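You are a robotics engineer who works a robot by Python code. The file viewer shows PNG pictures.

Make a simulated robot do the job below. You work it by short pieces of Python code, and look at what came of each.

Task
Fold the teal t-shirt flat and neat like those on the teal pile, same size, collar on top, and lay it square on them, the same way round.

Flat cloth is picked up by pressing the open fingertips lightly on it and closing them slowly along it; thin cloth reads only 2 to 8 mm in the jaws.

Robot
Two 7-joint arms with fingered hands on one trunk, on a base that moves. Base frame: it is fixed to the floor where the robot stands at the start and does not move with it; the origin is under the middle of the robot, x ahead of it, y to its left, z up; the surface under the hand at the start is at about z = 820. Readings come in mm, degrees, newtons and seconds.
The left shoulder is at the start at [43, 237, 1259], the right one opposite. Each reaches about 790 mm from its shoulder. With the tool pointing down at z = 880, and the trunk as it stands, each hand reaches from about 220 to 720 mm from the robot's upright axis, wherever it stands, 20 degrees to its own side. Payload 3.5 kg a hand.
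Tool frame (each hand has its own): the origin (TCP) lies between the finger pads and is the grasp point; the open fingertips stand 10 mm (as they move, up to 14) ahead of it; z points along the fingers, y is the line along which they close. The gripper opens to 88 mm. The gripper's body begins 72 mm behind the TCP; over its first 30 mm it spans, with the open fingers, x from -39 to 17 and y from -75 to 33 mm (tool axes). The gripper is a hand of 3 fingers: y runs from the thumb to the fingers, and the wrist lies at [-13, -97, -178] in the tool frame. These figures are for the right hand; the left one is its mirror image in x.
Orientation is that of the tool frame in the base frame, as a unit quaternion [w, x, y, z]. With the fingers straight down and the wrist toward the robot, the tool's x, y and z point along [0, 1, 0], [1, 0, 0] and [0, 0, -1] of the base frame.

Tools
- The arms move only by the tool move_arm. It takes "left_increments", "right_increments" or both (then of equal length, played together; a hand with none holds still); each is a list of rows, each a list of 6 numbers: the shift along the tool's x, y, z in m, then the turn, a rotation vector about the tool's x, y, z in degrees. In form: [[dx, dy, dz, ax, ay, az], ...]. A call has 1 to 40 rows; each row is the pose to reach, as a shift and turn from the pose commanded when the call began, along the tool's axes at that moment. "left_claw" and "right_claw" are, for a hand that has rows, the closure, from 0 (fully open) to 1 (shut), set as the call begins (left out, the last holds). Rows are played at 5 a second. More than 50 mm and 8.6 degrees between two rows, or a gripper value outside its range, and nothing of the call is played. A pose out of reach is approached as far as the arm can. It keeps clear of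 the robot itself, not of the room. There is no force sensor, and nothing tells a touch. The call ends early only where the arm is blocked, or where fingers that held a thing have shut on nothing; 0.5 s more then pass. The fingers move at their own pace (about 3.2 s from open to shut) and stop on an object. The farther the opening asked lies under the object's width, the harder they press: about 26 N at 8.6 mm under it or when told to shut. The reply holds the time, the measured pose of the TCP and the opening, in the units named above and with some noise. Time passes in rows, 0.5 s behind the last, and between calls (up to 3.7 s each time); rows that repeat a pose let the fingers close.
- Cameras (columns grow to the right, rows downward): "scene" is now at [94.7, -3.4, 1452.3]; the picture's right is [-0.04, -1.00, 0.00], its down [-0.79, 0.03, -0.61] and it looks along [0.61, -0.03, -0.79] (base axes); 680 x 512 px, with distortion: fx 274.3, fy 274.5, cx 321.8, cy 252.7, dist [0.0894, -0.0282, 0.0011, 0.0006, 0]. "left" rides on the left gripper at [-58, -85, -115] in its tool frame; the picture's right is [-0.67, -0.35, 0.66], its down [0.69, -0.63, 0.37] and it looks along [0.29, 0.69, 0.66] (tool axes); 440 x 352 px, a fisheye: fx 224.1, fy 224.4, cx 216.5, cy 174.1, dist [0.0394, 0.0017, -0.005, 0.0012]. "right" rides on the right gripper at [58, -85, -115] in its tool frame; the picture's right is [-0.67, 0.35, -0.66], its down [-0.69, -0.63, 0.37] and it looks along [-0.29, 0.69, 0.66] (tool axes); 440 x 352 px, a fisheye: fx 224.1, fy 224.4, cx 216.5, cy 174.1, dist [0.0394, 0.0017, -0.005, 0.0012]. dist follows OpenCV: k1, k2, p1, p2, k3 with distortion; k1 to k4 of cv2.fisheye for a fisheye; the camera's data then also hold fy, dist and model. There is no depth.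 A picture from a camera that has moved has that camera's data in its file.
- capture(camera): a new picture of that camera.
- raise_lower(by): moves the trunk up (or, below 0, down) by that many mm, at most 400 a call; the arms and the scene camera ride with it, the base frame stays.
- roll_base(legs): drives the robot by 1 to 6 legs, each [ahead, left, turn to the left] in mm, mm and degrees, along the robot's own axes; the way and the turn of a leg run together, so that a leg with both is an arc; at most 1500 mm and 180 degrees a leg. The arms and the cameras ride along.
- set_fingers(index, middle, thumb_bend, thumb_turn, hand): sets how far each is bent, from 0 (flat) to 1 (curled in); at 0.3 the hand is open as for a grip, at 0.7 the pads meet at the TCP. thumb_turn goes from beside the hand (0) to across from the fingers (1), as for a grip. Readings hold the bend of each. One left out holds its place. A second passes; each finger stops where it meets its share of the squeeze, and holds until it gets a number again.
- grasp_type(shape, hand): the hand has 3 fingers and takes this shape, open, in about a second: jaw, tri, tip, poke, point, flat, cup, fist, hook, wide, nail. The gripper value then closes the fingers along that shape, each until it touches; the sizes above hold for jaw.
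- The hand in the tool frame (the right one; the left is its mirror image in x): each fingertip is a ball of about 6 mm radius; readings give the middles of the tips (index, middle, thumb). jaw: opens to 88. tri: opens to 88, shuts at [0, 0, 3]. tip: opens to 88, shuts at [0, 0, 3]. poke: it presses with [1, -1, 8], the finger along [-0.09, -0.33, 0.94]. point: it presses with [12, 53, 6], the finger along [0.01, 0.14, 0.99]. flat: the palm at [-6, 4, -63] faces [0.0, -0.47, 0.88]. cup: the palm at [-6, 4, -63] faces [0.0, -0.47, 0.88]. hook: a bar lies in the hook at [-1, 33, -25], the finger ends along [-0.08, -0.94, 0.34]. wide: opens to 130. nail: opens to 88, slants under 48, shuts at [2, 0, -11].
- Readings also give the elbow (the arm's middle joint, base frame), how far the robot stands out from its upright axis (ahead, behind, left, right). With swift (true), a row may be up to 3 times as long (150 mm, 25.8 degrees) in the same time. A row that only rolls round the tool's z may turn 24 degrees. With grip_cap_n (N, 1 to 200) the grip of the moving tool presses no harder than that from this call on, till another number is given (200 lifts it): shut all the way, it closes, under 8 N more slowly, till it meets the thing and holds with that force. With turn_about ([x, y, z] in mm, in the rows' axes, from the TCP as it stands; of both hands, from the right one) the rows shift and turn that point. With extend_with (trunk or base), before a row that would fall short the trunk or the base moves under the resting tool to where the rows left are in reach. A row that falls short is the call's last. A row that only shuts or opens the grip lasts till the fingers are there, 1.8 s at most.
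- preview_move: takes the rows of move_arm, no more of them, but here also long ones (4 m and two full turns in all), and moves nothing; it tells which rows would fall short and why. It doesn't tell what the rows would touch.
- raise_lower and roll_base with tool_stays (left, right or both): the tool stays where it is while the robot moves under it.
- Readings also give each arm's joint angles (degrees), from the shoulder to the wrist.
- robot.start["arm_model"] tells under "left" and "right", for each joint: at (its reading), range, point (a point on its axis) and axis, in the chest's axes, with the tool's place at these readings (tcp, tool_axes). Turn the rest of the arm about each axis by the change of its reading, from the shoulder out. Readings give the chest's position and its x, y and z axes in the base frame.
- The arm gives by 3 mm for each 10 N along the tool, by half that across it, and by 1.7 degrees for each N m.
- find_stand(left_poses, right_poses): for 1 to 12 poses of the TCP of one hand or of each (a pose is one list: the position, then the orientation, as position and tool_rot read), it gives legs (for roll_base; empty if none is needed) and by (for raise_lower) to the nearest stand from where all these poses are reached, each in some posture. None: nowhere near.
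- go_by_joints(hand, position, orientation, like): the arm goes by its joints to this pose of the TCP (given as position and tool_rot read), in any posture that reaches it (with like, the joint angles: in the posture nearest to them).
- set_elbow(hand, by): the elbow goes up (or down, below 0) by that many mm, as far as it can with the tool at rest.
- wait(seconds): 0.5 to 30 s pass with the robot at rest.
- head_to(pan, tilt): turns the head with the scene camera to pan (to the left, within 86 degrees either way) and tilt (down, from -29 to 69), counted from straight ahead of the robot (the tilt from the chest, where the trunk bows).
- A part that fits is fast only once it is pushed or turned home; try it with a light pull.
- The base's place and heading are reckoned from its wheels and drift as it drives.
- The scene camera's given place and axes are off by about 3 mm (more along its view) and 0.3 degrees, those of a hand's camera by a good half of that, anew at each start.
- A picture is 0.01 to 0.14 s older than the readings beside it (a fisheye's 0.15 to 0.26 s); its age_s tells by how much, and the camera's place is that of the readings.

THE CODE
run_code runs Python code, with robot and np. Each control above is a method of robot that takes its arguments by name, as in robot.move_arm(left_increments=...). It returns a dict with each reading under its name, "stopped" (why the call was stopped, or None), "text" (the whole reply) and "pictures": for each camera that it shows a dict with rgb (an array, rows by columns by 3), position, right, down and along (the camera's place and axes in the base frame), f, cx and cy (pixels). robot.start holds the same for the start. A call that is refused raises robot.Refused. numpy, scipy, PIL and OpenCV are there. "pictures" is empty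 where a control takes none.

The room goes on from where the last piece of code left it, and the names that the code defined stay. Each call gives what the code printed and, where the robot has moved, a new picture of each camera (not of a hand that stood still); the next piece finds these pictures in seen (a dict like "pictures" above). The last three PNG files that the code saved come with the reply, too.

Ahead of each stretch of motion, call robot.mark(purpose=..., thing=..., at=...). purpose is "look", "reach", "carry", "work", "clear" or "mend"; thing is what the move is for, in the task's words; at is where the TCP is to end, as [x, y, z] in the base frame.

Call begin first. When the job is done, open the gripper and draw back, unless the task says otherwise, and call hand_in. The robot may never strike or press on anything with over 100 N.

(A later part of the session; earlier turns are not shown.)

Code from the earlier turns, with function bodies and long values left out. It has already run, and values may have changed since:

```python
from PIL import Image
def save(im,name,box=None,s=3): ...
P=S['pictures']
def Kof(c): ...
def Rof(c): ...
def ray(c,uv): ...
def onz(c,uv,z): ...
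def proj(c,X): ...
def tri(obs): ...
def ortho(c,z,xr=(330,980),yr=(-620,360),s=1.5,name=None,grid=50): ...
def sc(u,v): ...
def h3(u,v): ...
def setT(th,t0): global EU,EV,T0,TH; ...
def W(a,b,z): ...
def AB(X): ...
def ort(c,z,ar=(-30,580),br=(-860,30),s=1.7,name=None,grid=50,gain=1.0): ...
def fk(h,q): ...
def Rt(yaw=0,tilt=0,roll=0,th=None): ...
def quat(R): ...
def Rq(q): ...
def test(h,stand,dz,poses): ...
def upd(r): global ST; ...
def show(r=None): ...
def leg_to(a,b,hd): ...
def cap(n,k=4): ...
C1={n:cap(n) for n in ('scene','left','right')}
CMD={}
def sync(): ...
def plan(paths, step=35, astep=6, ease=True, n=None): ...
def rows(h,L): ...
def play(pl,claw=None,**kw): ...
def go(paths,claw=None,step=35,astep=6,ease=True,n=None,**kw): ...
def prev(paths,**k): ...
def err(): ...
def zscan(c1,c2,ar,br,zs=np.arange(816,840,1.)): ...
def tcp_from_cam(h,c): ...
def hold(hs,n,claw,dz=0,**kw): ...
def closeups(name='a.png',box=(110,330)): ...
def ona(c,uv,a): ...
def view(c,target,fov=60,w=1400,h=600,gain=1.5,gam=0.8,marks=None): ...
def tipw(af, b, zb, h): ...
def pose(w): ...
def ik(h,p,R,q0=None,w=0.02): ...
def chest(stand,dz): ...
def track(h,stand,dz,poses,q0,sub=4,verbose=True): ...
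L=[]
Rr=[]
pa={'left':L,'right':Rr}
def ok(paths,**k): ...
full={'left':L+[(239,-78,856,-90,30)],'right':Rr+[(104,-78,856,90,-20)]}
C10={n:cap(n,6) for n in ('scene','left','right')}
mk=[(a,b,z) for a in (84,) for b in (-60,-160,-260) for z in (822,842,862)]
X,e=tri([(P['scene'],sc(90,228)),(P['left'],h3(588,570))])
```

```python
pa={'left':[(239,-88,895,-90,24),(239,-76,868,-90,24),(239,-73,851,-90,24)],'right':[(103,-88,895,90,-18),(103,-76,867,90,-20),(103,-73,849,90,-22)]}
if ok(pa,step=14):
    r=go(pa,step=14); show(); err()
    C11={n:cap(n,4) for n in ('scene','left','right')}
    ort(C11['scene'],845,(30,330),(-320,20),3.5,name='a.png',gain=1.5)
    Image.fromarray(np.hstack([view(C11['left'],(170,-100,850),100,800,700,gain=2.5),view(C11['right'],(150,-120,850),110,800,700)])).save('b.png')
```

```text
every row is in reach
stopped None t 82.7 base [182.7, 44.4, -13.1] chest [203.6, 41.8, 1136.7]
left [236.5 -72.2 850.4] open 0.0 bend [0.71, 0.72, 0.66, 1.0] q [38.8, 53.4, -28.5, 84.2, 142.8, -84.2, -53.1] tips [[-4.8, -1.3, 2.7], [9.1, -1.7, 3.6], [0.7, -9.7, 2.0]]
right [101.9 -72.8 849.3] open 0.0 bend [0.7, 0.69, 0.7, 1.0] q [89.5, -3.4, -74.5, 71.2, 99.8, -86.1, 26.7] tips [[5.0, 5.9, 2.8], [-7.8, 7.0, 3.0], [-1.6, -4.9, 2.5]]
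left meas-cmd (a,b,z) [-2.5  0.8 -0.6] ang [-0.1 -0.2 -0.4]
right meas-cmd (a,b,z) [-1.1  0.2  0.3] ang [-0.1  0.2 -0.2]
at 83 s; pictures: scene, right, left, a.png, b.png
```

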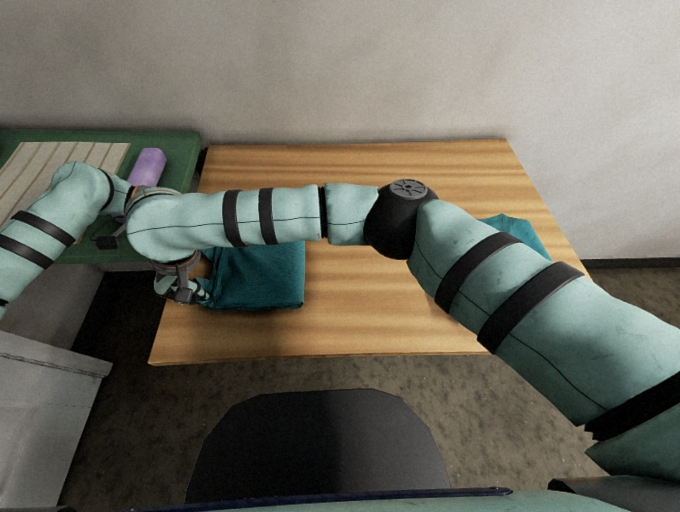

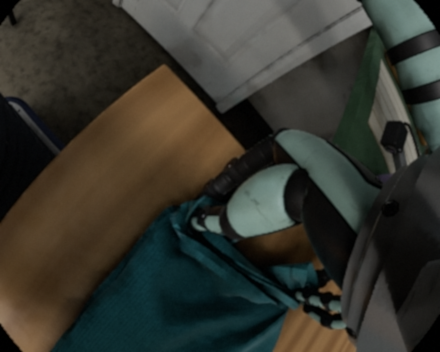

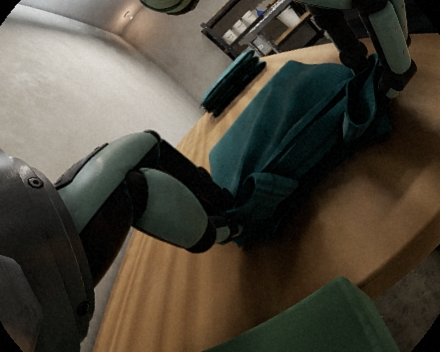

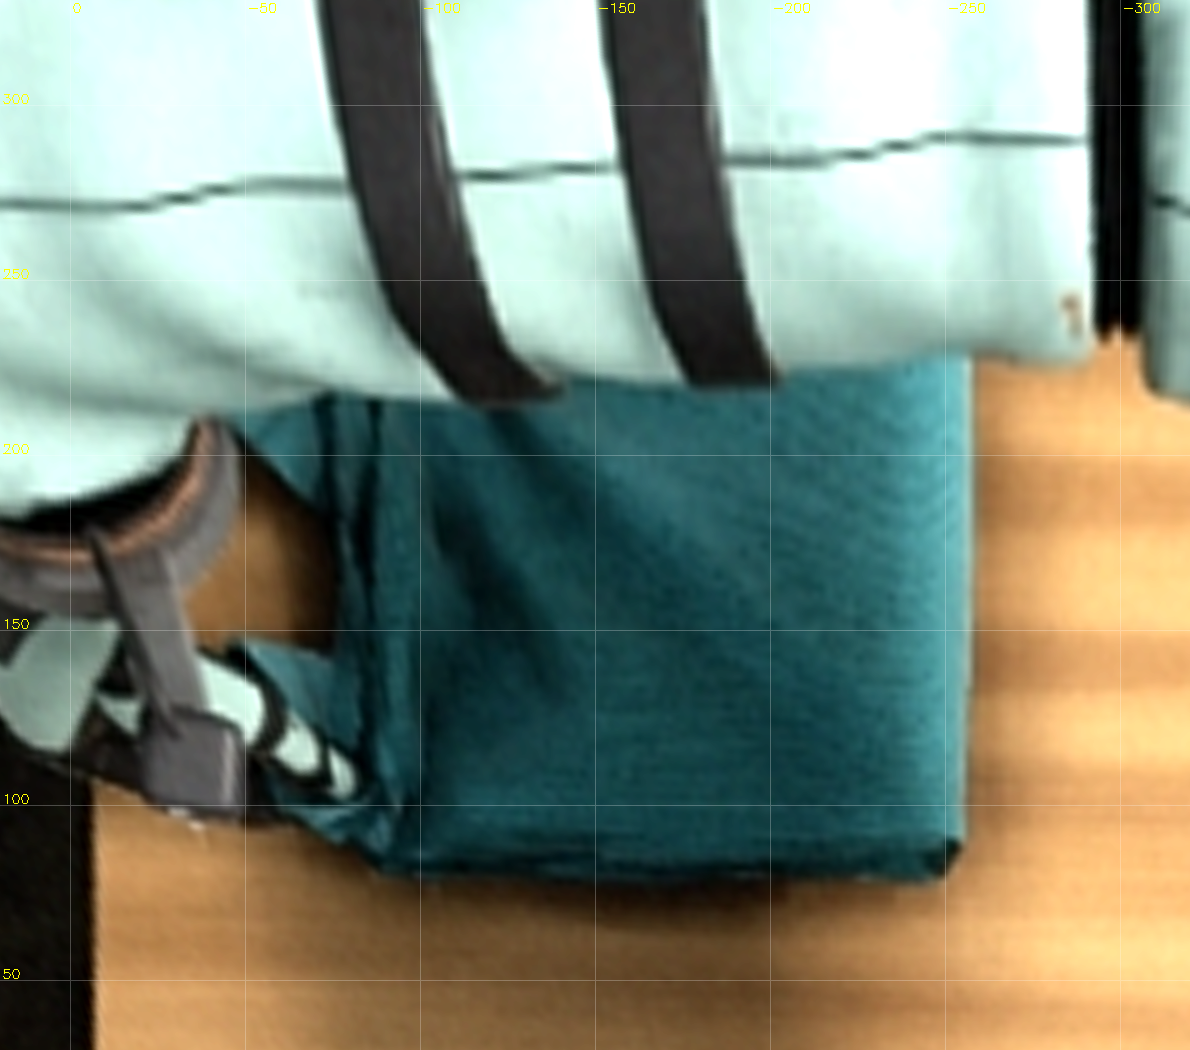

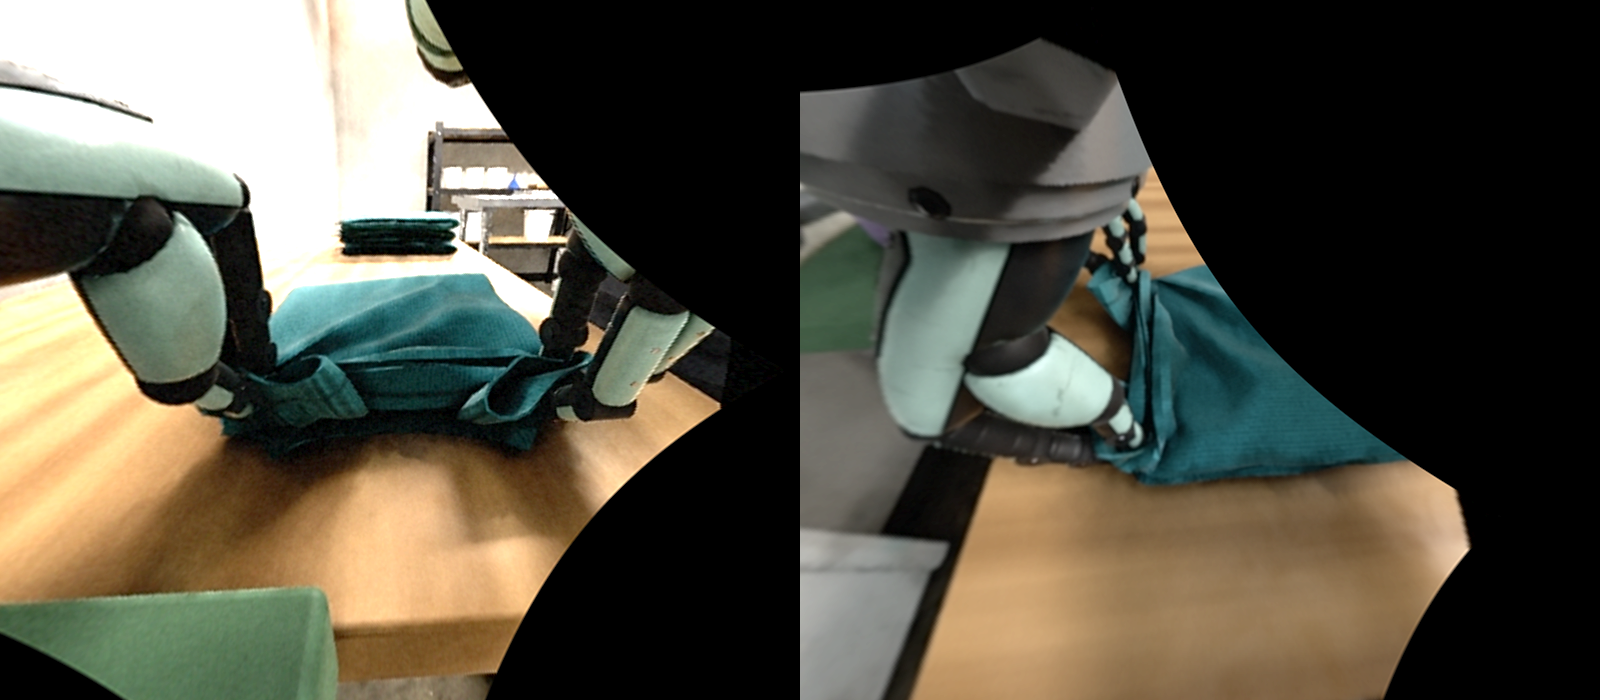

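```python
pa={'left':[(238,-58,865,-90,23),(238,-48,885,-90,18),(238,-60,915,-90,10),(238,-150,925,-90,-2),(238,-235,905,-90,-10)],
    'right':[(103,-58,862,90,-20),(103,-48,883,90,-15),(103,-60,913,90,-7),(103,-150,925,90,3),(103,-235,905,90,10)]}
if ok(pa,step=20):
    robot.mark(purpose='clear',thing='teal t-shirt',at=W(238,-48,885).tolist())
    r=hold(('left','right'),3,0.72,dz=1.5)
    r=go({h:v[:3] for h,v in pa.items()},step=14); show(); err()
    C12={n:cap(n,4) for n in ('scene','left','right')}
    ort(C12['scene'],845,(30,330),(-320,20),3.5,name='a.png',gain=1.5)
    Image.fromarray(np.hstack([view(C12['left'],(170,-100,850),100,800,700,gain=2.5),view(C12['right'],(150,-120,850),110,800,700)])).save('b.png')
```

```text
every row is in reach
stopped None t 85.6 base [182.7, 44.4, -13.1] chest [204.3, 41.3, 1136.0]
left [236.  -58.5 914.6] open 23.8 bend [0.59, 0.58, 0.6, 1.0] q [48.7, 63.1, -33.0, 94.3, 138.1, -86.5, -35.7] tips [[-4.9, 18.3, 3.3], [9.5, 18.2, 4.1], [-0.2, -19.6, 2.7]]
right [102.5 -60.1 913.5] open 26.0 bend [0.58, 0.59, 0.57, 1.0] q [98.7, 7.8, -77.9, 85.0, 100.3, -64.7, 26.2] tips [[5.2, 17.8, 3.4], [-9.4, 18.2, 2.6], [-0.2, -18.6, 1.8]]
left meas-cmd (a,b,z) [-2.   1.5 -0.4] ang [ 0.  -0.3 -0.5]
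right meas-cmd (a,b,z) [-0.5 -0.1  0.5] ang [-0.   0.2 -0. ]
at 86 s; pictures: scene, right, left, a.png, b.png
```

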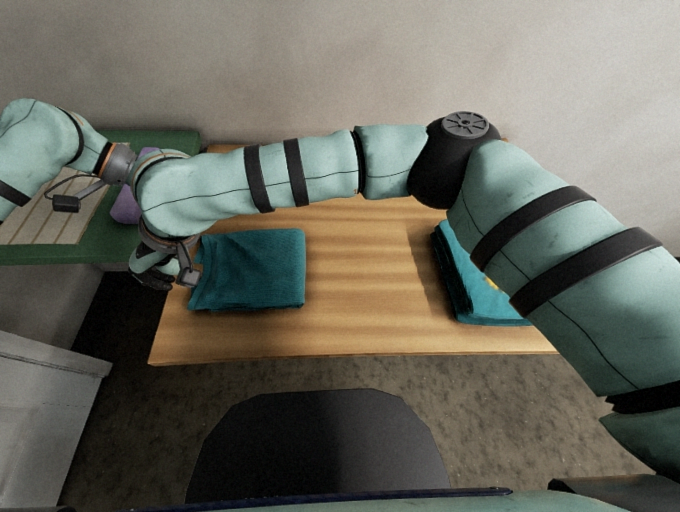

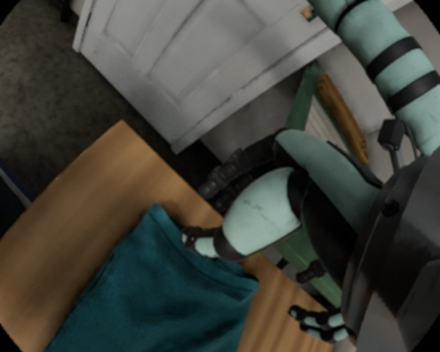

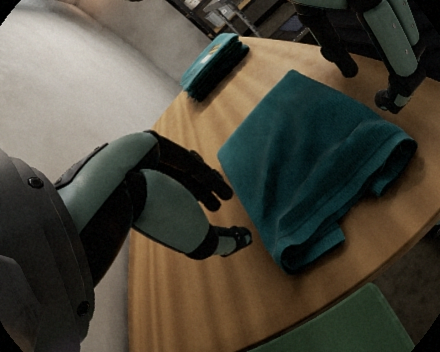

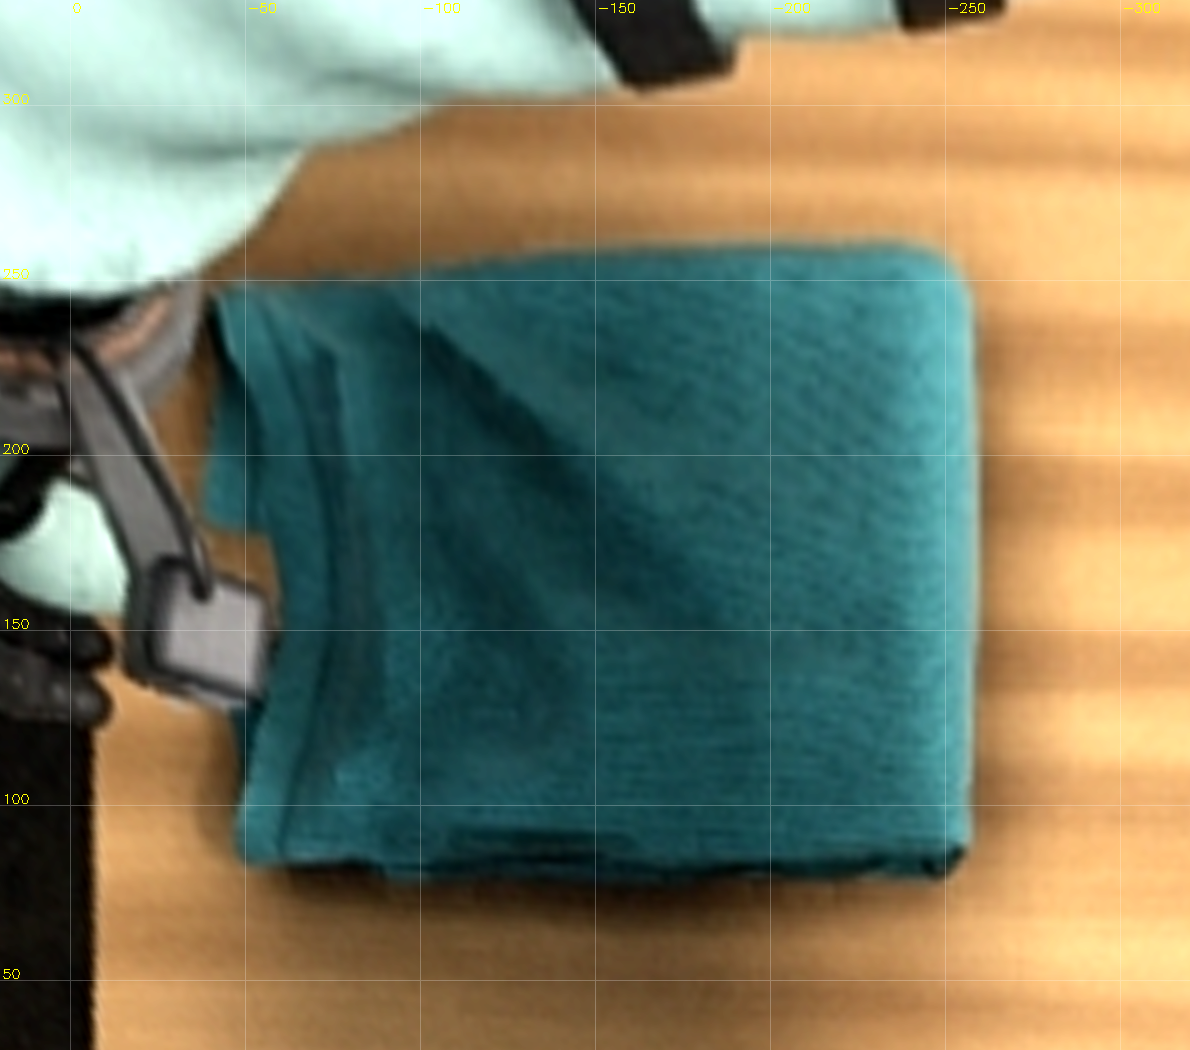

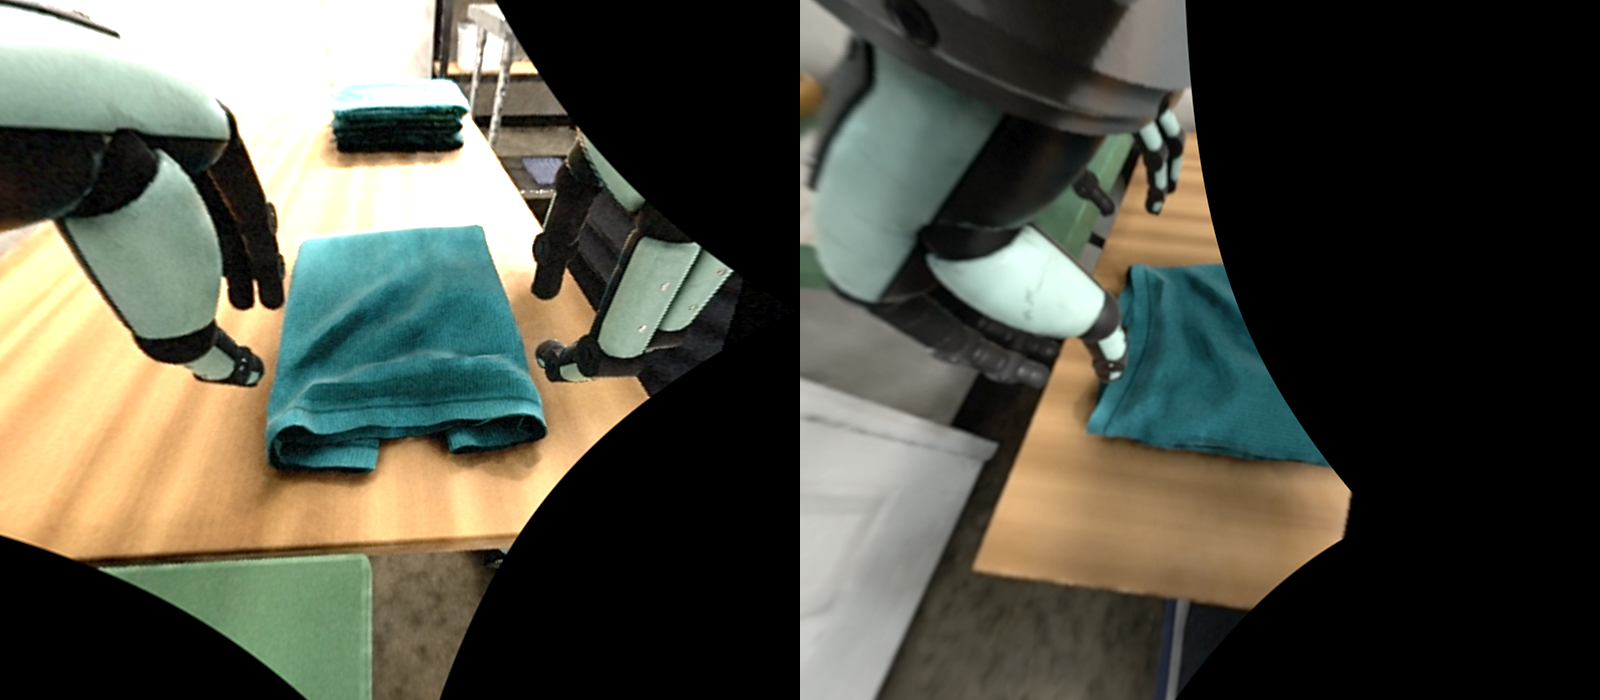

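```python
pa={'left':[(238,-150,920,-90,0),(238,-222,898,-90,-6),(238,-238,880,-90,-8)],
    'right':[(103,-150,920,90,2),(103,-222,898,90,7),(103,-238,880,90,9)]}
if ok(pa,step=28):
    robot.mark(purpose='reach',thing='teal t-shirt',at=W(238,-274,835).tolist())
    r=go(pa,step=28,claw=0.67); show(); err()
    C13={n:cap(n,4) for n in ('scene','left','right')}
    print(AB(C13['left']['position']),AB(C13['right']['position']))
    ort(C13['scene'],845,(30,330),(-320,20),3.5,name='a.png',gain=1.5)
    mk=[(84,b,z) for b in (-220,-240,-260) for z in (822,837,852)]
    Image.fromarray(np.hstack([view(C13['left'],(170,-240,840),90,800,700,gain=2),view(C13['right'],(130,-230,840),90,800,700,marks=mk)])).save('b.png')
```

```text
every row is in reach
stopped None t 88.5 base [182.7, 44.3, -13.1] chest [204.0, 39.6, 1136.1]
left [ 236.7 -237.1  878.9] open 27.5 bend [0.57, 0.56, 0.58, 1.0] q [69.9, 39.8, -55.7, 93.7, 109.6, -84.5, -4.5] tips [[-4.9, 20.6, 2.5], [9.0, 21.6, 4.4], [-0.4, -20.9, 3.2]]
right [ 102.7 -238.2  880.4] open 28.9 bend [0.57, 0.57, 0.56, 1.0] q [73.7, 45.5, -74.6, 121.7, 83.4, -47.0, 13.9] tips [[4.8, 21.1, 2.9], [-8.8, 19.7, 3.2], [-0.3, -21.0, 2.4]]
left meas-cmd (a,b,z) [-1.3  0.9 -1.1] ang [ 0.  -0.4 -0.3]
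right meas-cmd (a,b,z) [-0.3 -0.2  0.4] ang [-0.3  0.1 -0.2]
[ 178.64796303 -169.68383925 1005.3       ] [  44.26906104 -341.60414259  980.1       ]
at 89 s; pictures: scene, right, left, a.png, b.png
```

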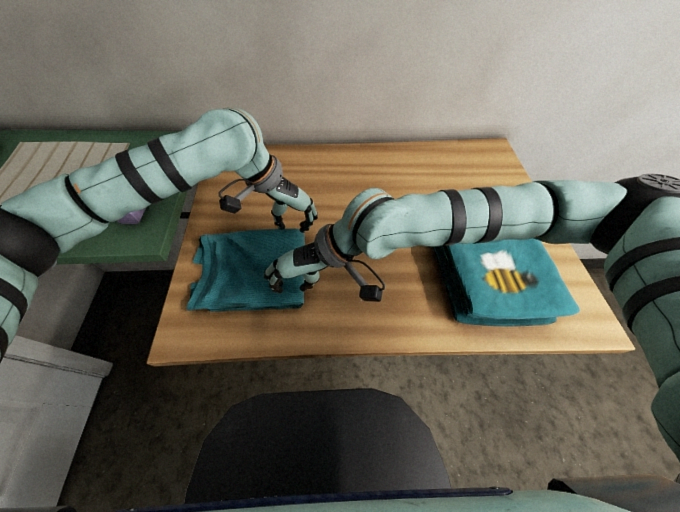

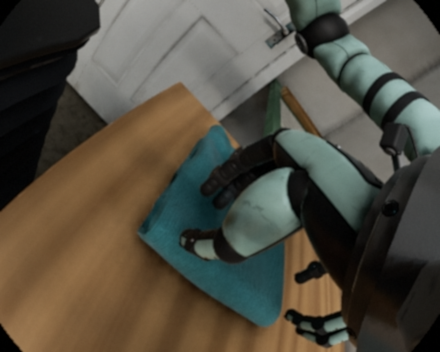

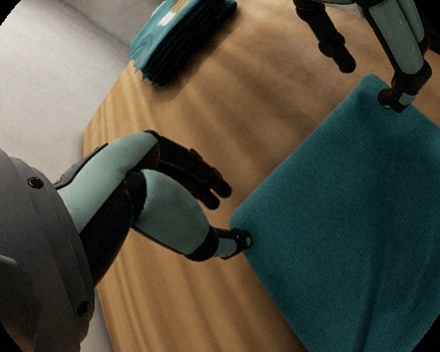

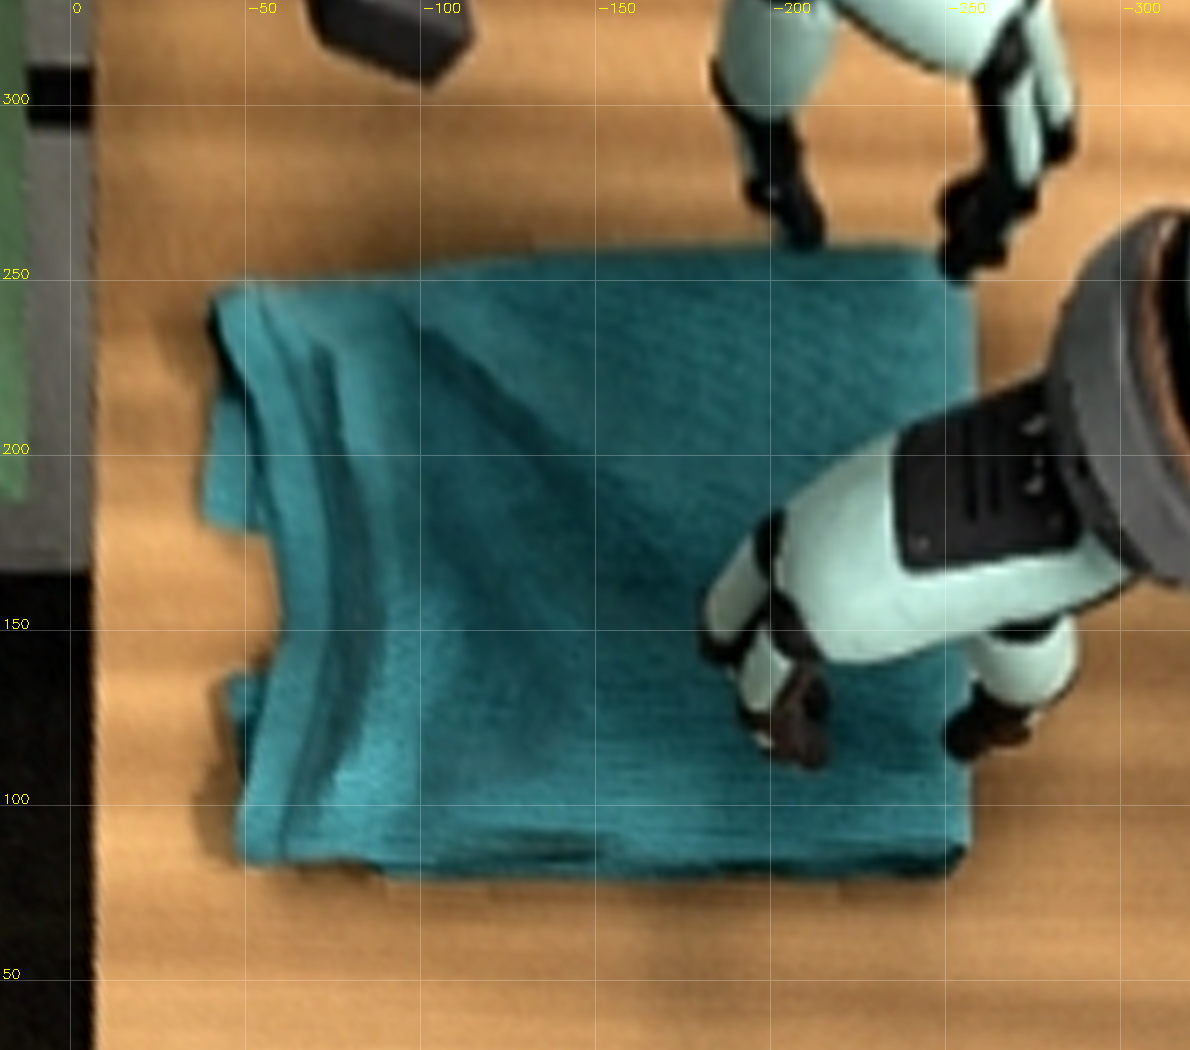

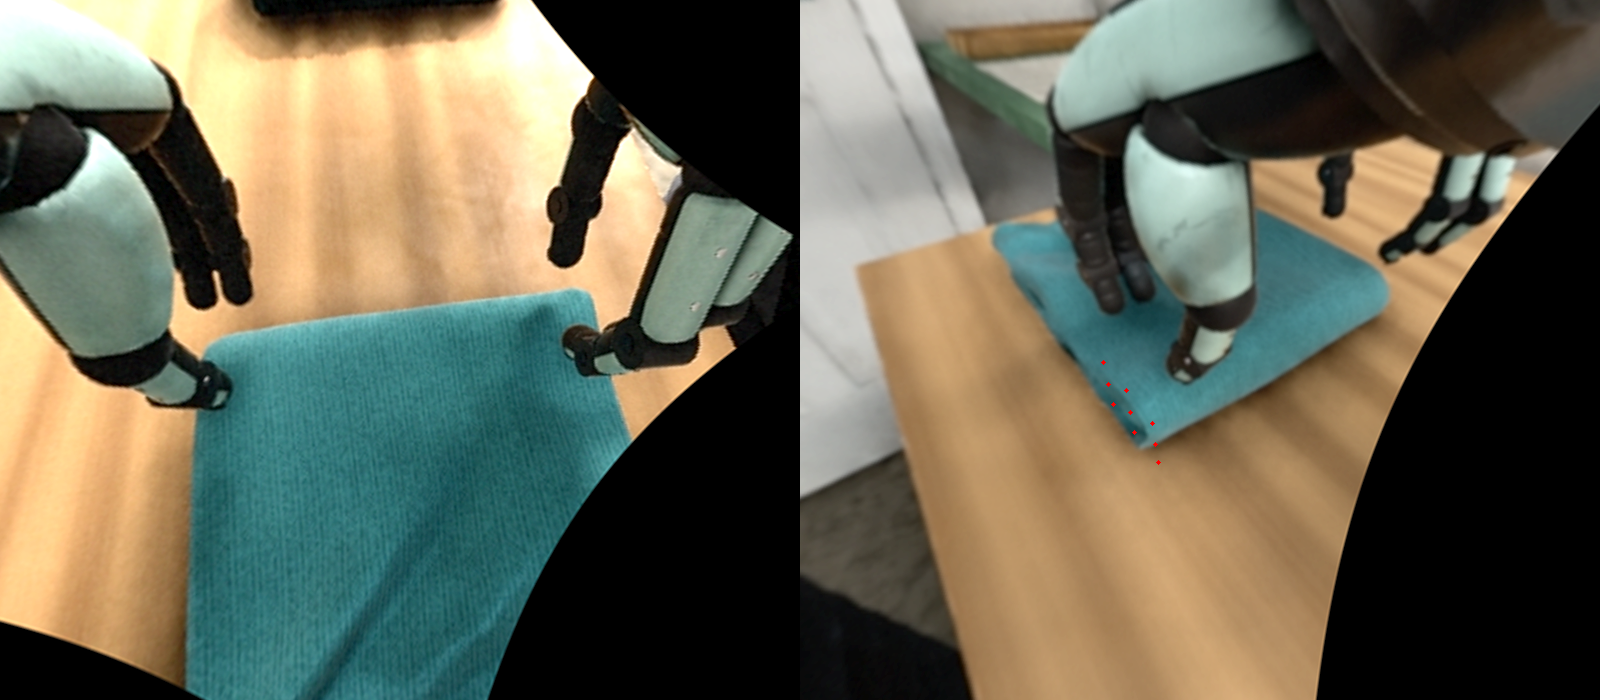

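```python
pa={'left':[(238,-243,863,-90,-8),(238,-248,849,-90,-9),(238,-267,842,-90,-10),(238,-276,836.5,-90,-11)],
    'right':[(104,-243,859,90,9),(104,-247,845,90,10),(104,-266,840,90,11),(104,-275,836.5,90,12)]}
if ok(pa,step=7):
    robot.mark(purpose='work',thing='teal t-shirt',at=W(238,-276,836).tolist())
    r=go(pa,step=7); show(); err()
    C14={n:cap(n,4) for n in ('scene','left','right')}
    ort(C14['scene'],845,(30,330),(-320,20),3.5,name='a.png',gain=1.5)
    Image.fromarray(np.hstack([view(C14['left'],(170,-260,835),90,800,700,gain=2),view(C14['right'],(130,-250,835),90,800,700)])).save('b.png')
```

```text
every row is in reach
stopped None t 92.2 base [182.7, 44.4, -13.1] chest [203.6, 39.3, 1136.1]
left [ 236.4 -275.1  836.3] open 29.2 bend [0.57, 0.56, 0.57, 1.0] q [70.0, 31.3, -59.8, 86.6, 102.9, -82.5, -4.0] tips [[-4.9, 20.6, 2.5], [9.0, 21.6, 4.4], [0.2, -21.2, 1.5]]
right [ 103.1 -275.1  836.5] open 30.5 bend [0.57, 0.57, 0.56, 1.0] q [65.2, 51.0, -76.0, 121.1, 82.7, -38.9, 0.2] tips [[4.6, 20.1, 2.7], [-8.4, 20.8, 3.2], [-0.3, -21.0, 2.4]]
left meas-cmd (a,b,z) [-1.6  0.9 -0.2] ang [-0.2 -0.4 -0.3]
right meas-cmd (a,b,z) [-0.9 -0.1 -0. ] ang [ 0.2  0.1 -0.2]
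at 92 s; pictures: scene, right, left, a.png, b.png
```

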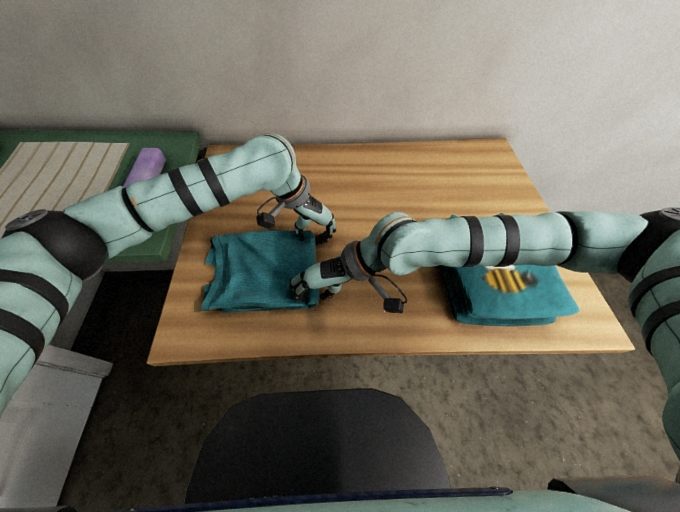

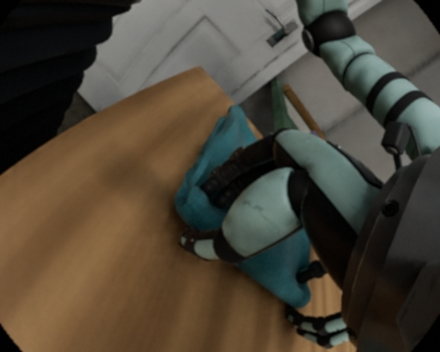

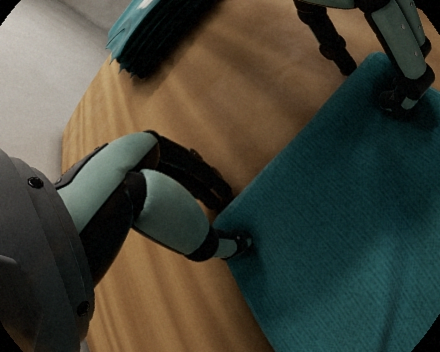

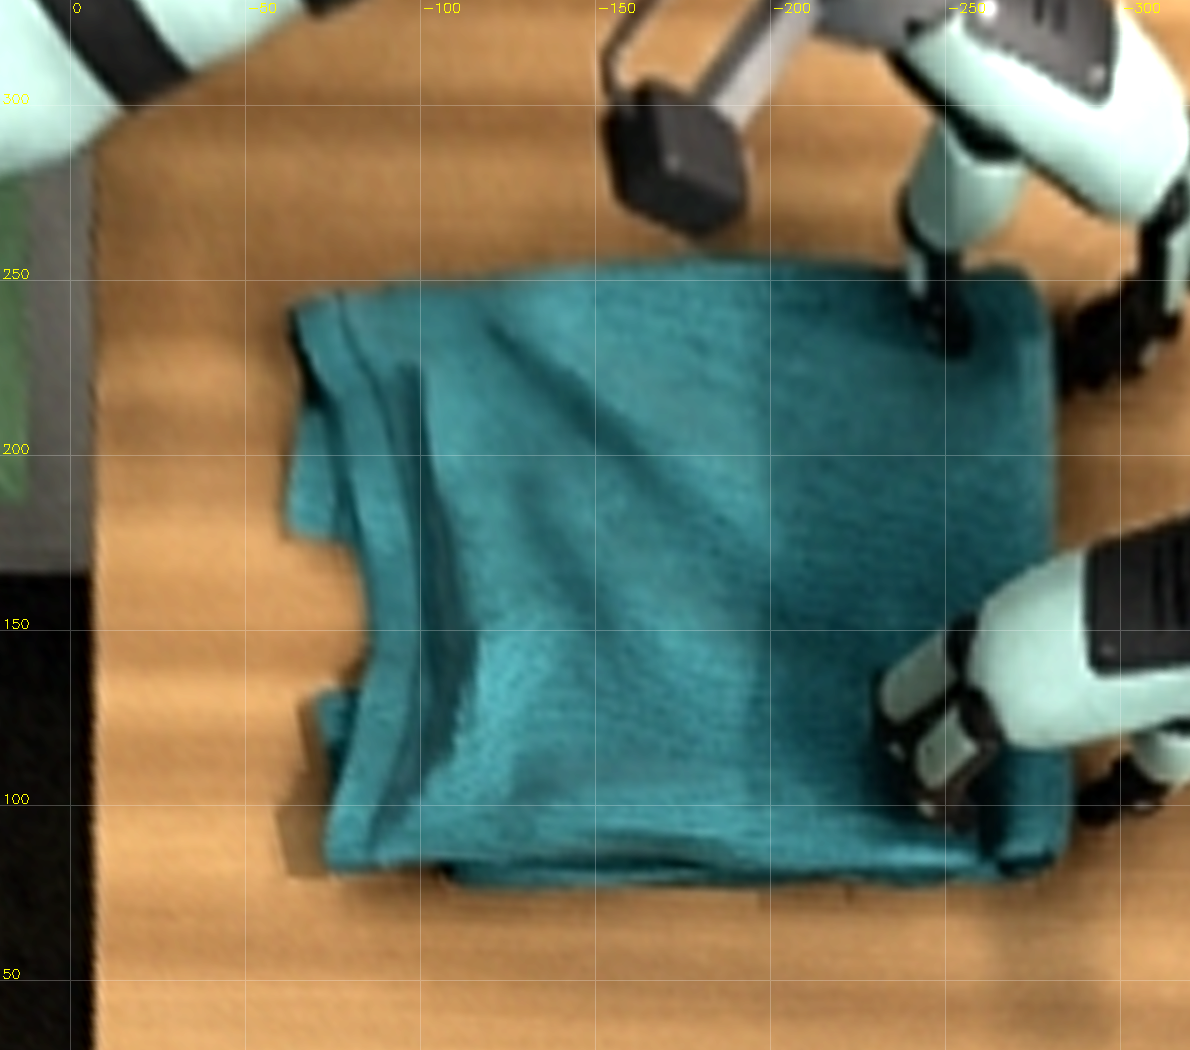

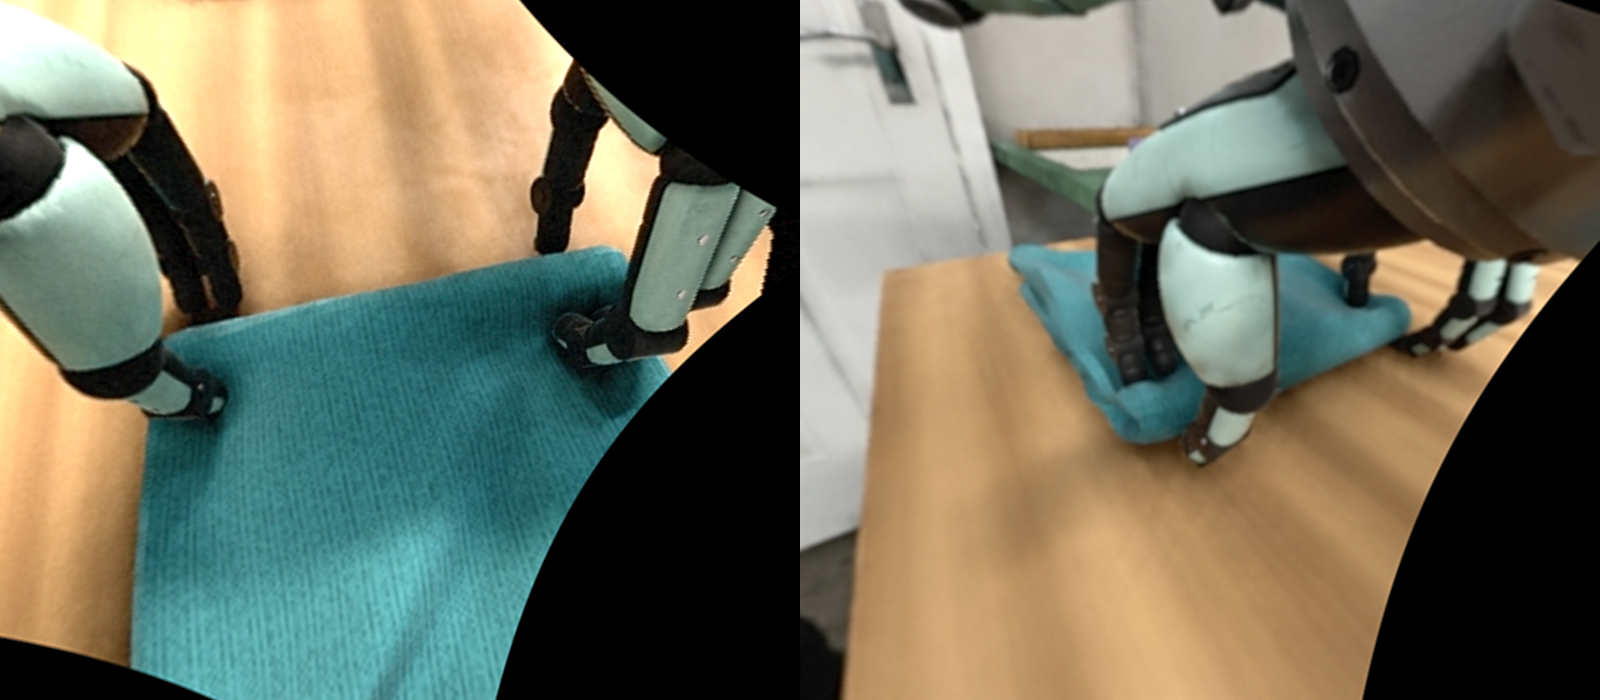

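```python
robot.mark(purpose='reach',thing='teal t-shirt',at=W(238,-276,834).tolist())
r=hold(('left','right'),1,None,dz=-3.5); show(); err()
pl={h:[(CMD[h][0]+[0,0,dz],CMD[h][1]) for dz in (0,0,0.3,0.6,0.9,1.2,1.5,1.5,1.5)] for h in ('left','right')}
r=play(pl,1.0); show(); err()
C15={n:cap(n,3) for n in ('scene','left','right')}
ort(C15['scene'],845,(30,330),(-340,0),3.5,name='a.png',gain=1.5)
Image.fromarray(np.hstack([view(C15['left'],(170,-270,835),80,800,700,gain=2),view(C15['right'],(130,-270,835),70,800,700)])).save('b.png')
```

```text
stopped None t 92.9 base [182.7, 44.4, -13.1] chest [203.3, 39.4, 1136.2]
left [ 236.1 -275.5  834. ] open 27.4 bend [0.57, 0.56, 0.58, 1.0] q [69.8, 31.1, -59.9, 86.4, 102.6, -82.3, -4.2] tips [[-4.9, 20.6, 2.5], [9.0, 21.6, 4.4], [0.0, -21.0, 2.8]]
right [ 103.3 -275.2  834.7] open 29.4 bend [0.57, 0.57, 0.56, 1.0] q [65.0, 50.9, -76.1, 120.8, 82.7, -38.7, -0.3] tips [[4.6, 20.1, 2.7], [-8.8, 20.1, 3.4], [-0.3, -21.0, 2.4]]
left meas-cmd (a,b,z) [-1.9  0.5  1. ] ang [-0.2 -0.4 -0.3]
right meas-cmd (a,b,z) [-0.7 -0.2  1.7] ang [ 0.1  0.  -0.2]
stopped None t 96.4 base [182.7, 44.4, -13.1] chest [202.7, 39.7, 1136.1]
left [ 236.4 -275.5  835.5] open 0.0 bend [0.71, 0.71, 0.64, 1.0] q [70.0, 31.0, -59.9, 86.2, 102.8, -82.4, -4.2] tips [[-4.9, -0.3, 2.1], [9.5, -0.6, 4.3], [-0.2, -13.8, 3.7]]
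right [ 103.3 -274.5  836.4] open 4.8 bend [0.65, 0.64, 0.71, 1.0] q [65.1, 51.0, -75.9, 120.8, 82.9, -38.5, -0.4] tips [[6.7, 9.6, 3.7], [-9.0, 13.4, 2.3], [-2.1, -5.1, 1.9]]
left meas-cmd (a,b,z) [-1.6  0.5  1. ] ang [-0.2 -0.4 -0.3]
right meas-cmd (a,b,z) [-0.7  0.5  1.9] ang [-0.1 -0.  -0.2]
at 96 s; pictures: scene, right, left, a.png, b.png
```

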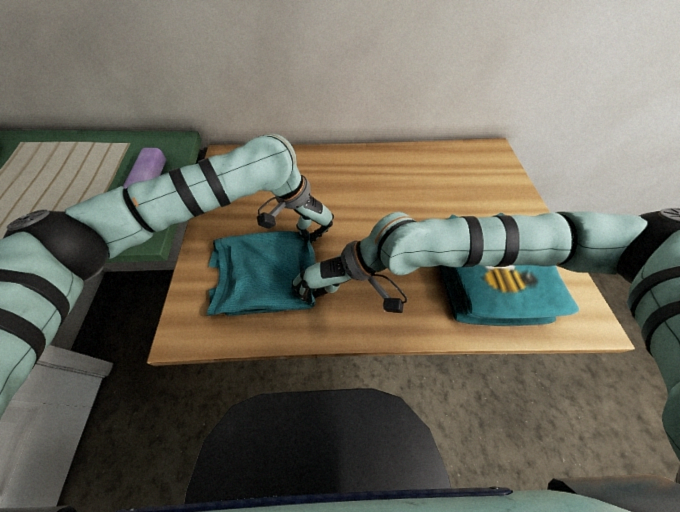

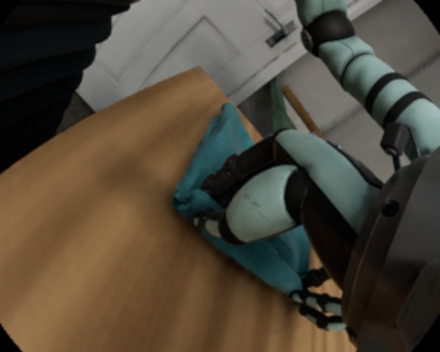

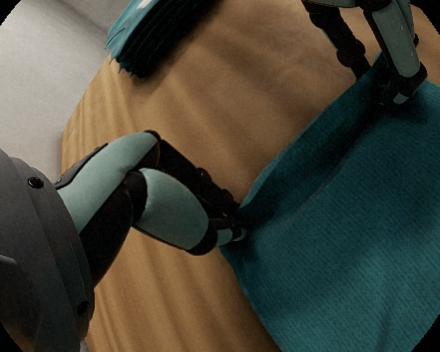

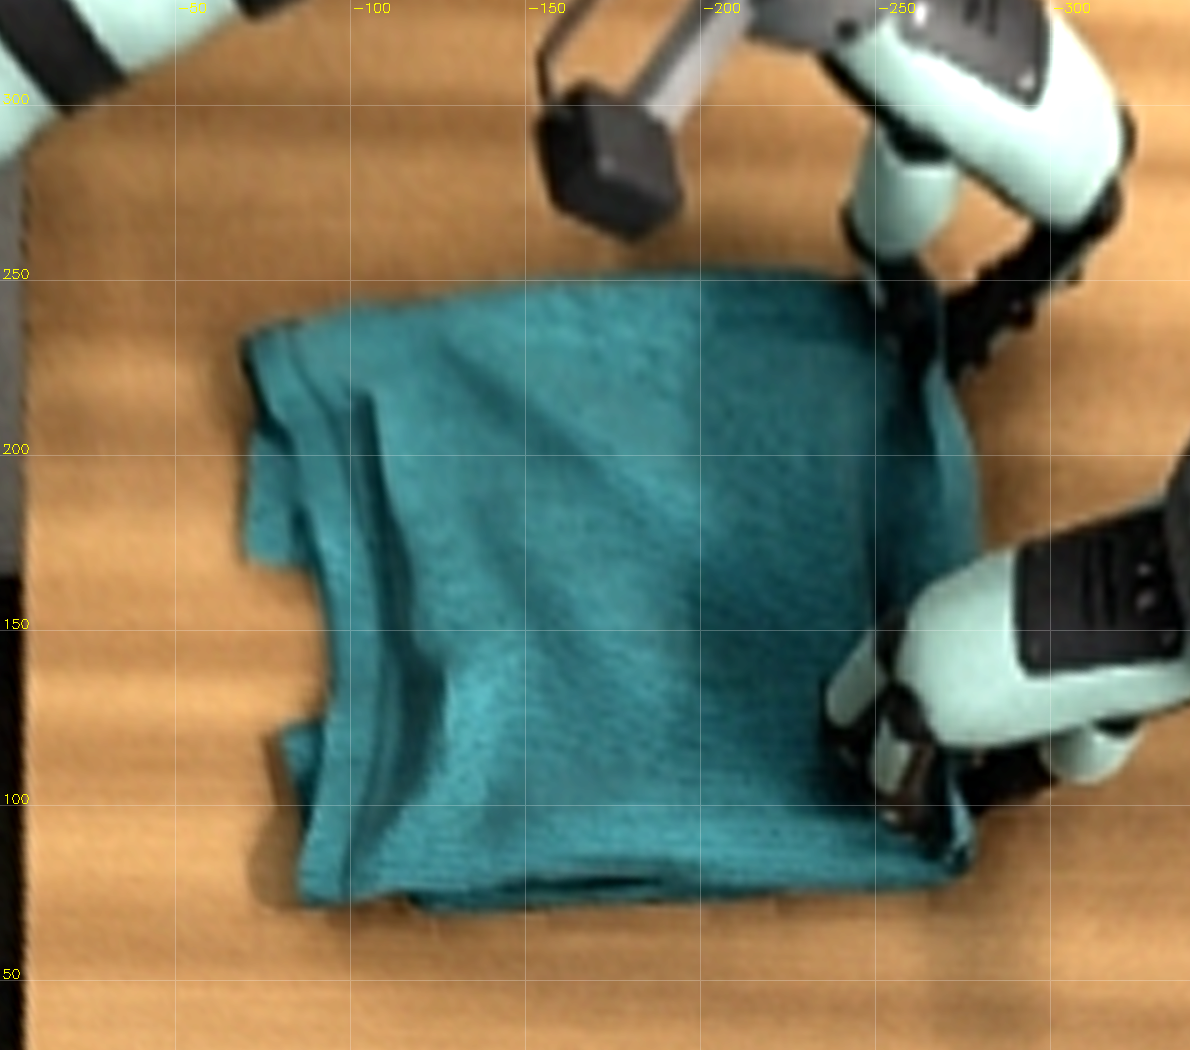

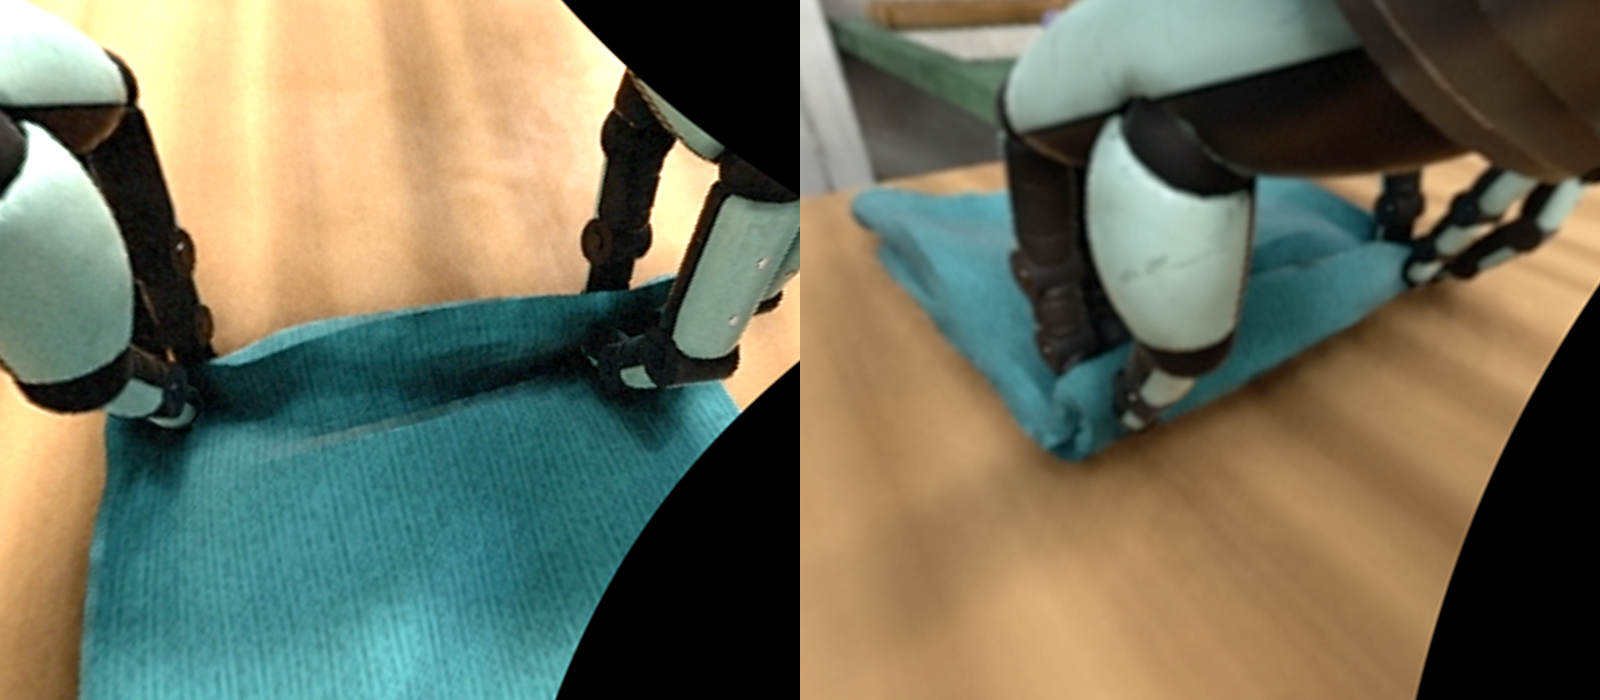

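```python
pa={'left':[(238.5,-275,860,-90,-10),(239,-272,920,-90,-5),(239,-270,990,-90,2)],
    'right':[(103.5,-275,860,90,11),(103,-272,920,90,6),(103,-270,990,90,-1)]}
if ok(pa,step=18):
    robot.mark(purpose='carry',thing='teal t-shirt',at=W(239,-270,1100).tolist())
    r=go(pa,step=18); show(); err()
    C16={n:cap(n,3) for n in ('scene','left','right')}
    save(np.clip(C16['scene']['rgb']*1.4,0,255).astype(np.uint8),'a.png',(170,110,400,330),5)
```

```text
every row is in reach
stopped None t 99.1 base [182.7, 44.4, -13.1] chest [204.0, 39.4, 1136.0]
left [ 238.  -268.9  989.6] open 0.0 bend [0.71, 0.71, 0.65, 1.0] q [77.5, 41.4, -49.1, 95.4, 120.2, -84.8, -0.9] tips [[-5.4, -0.7, 3.1], [9.5, -0.6, 4.3], [0.2, -12.5, 2.9]]
right [ 102.3 -270.   989.8] open 4.2 bend [0.66, 0.64, 0.71, 1.0] q [95.0, 53.2, -72.6, 125.8, 109.8, -59.9, 19.8] tips [[5.6, 9.4, 4.0], [-9.0, 13.4, 2.3], [-2.1, -5.1, 1.9]]
left meas-cmd (a,b,z) [-1.   1.1 -0.4] ang [ 0.3 -0.1 -0.4]
right meas-cmd (a,b,z) [-0.7  0.  -0.2] ang [ 0.1  0.1 -0.2]
at 99 s; pictures: scene, right, left, a.png
```

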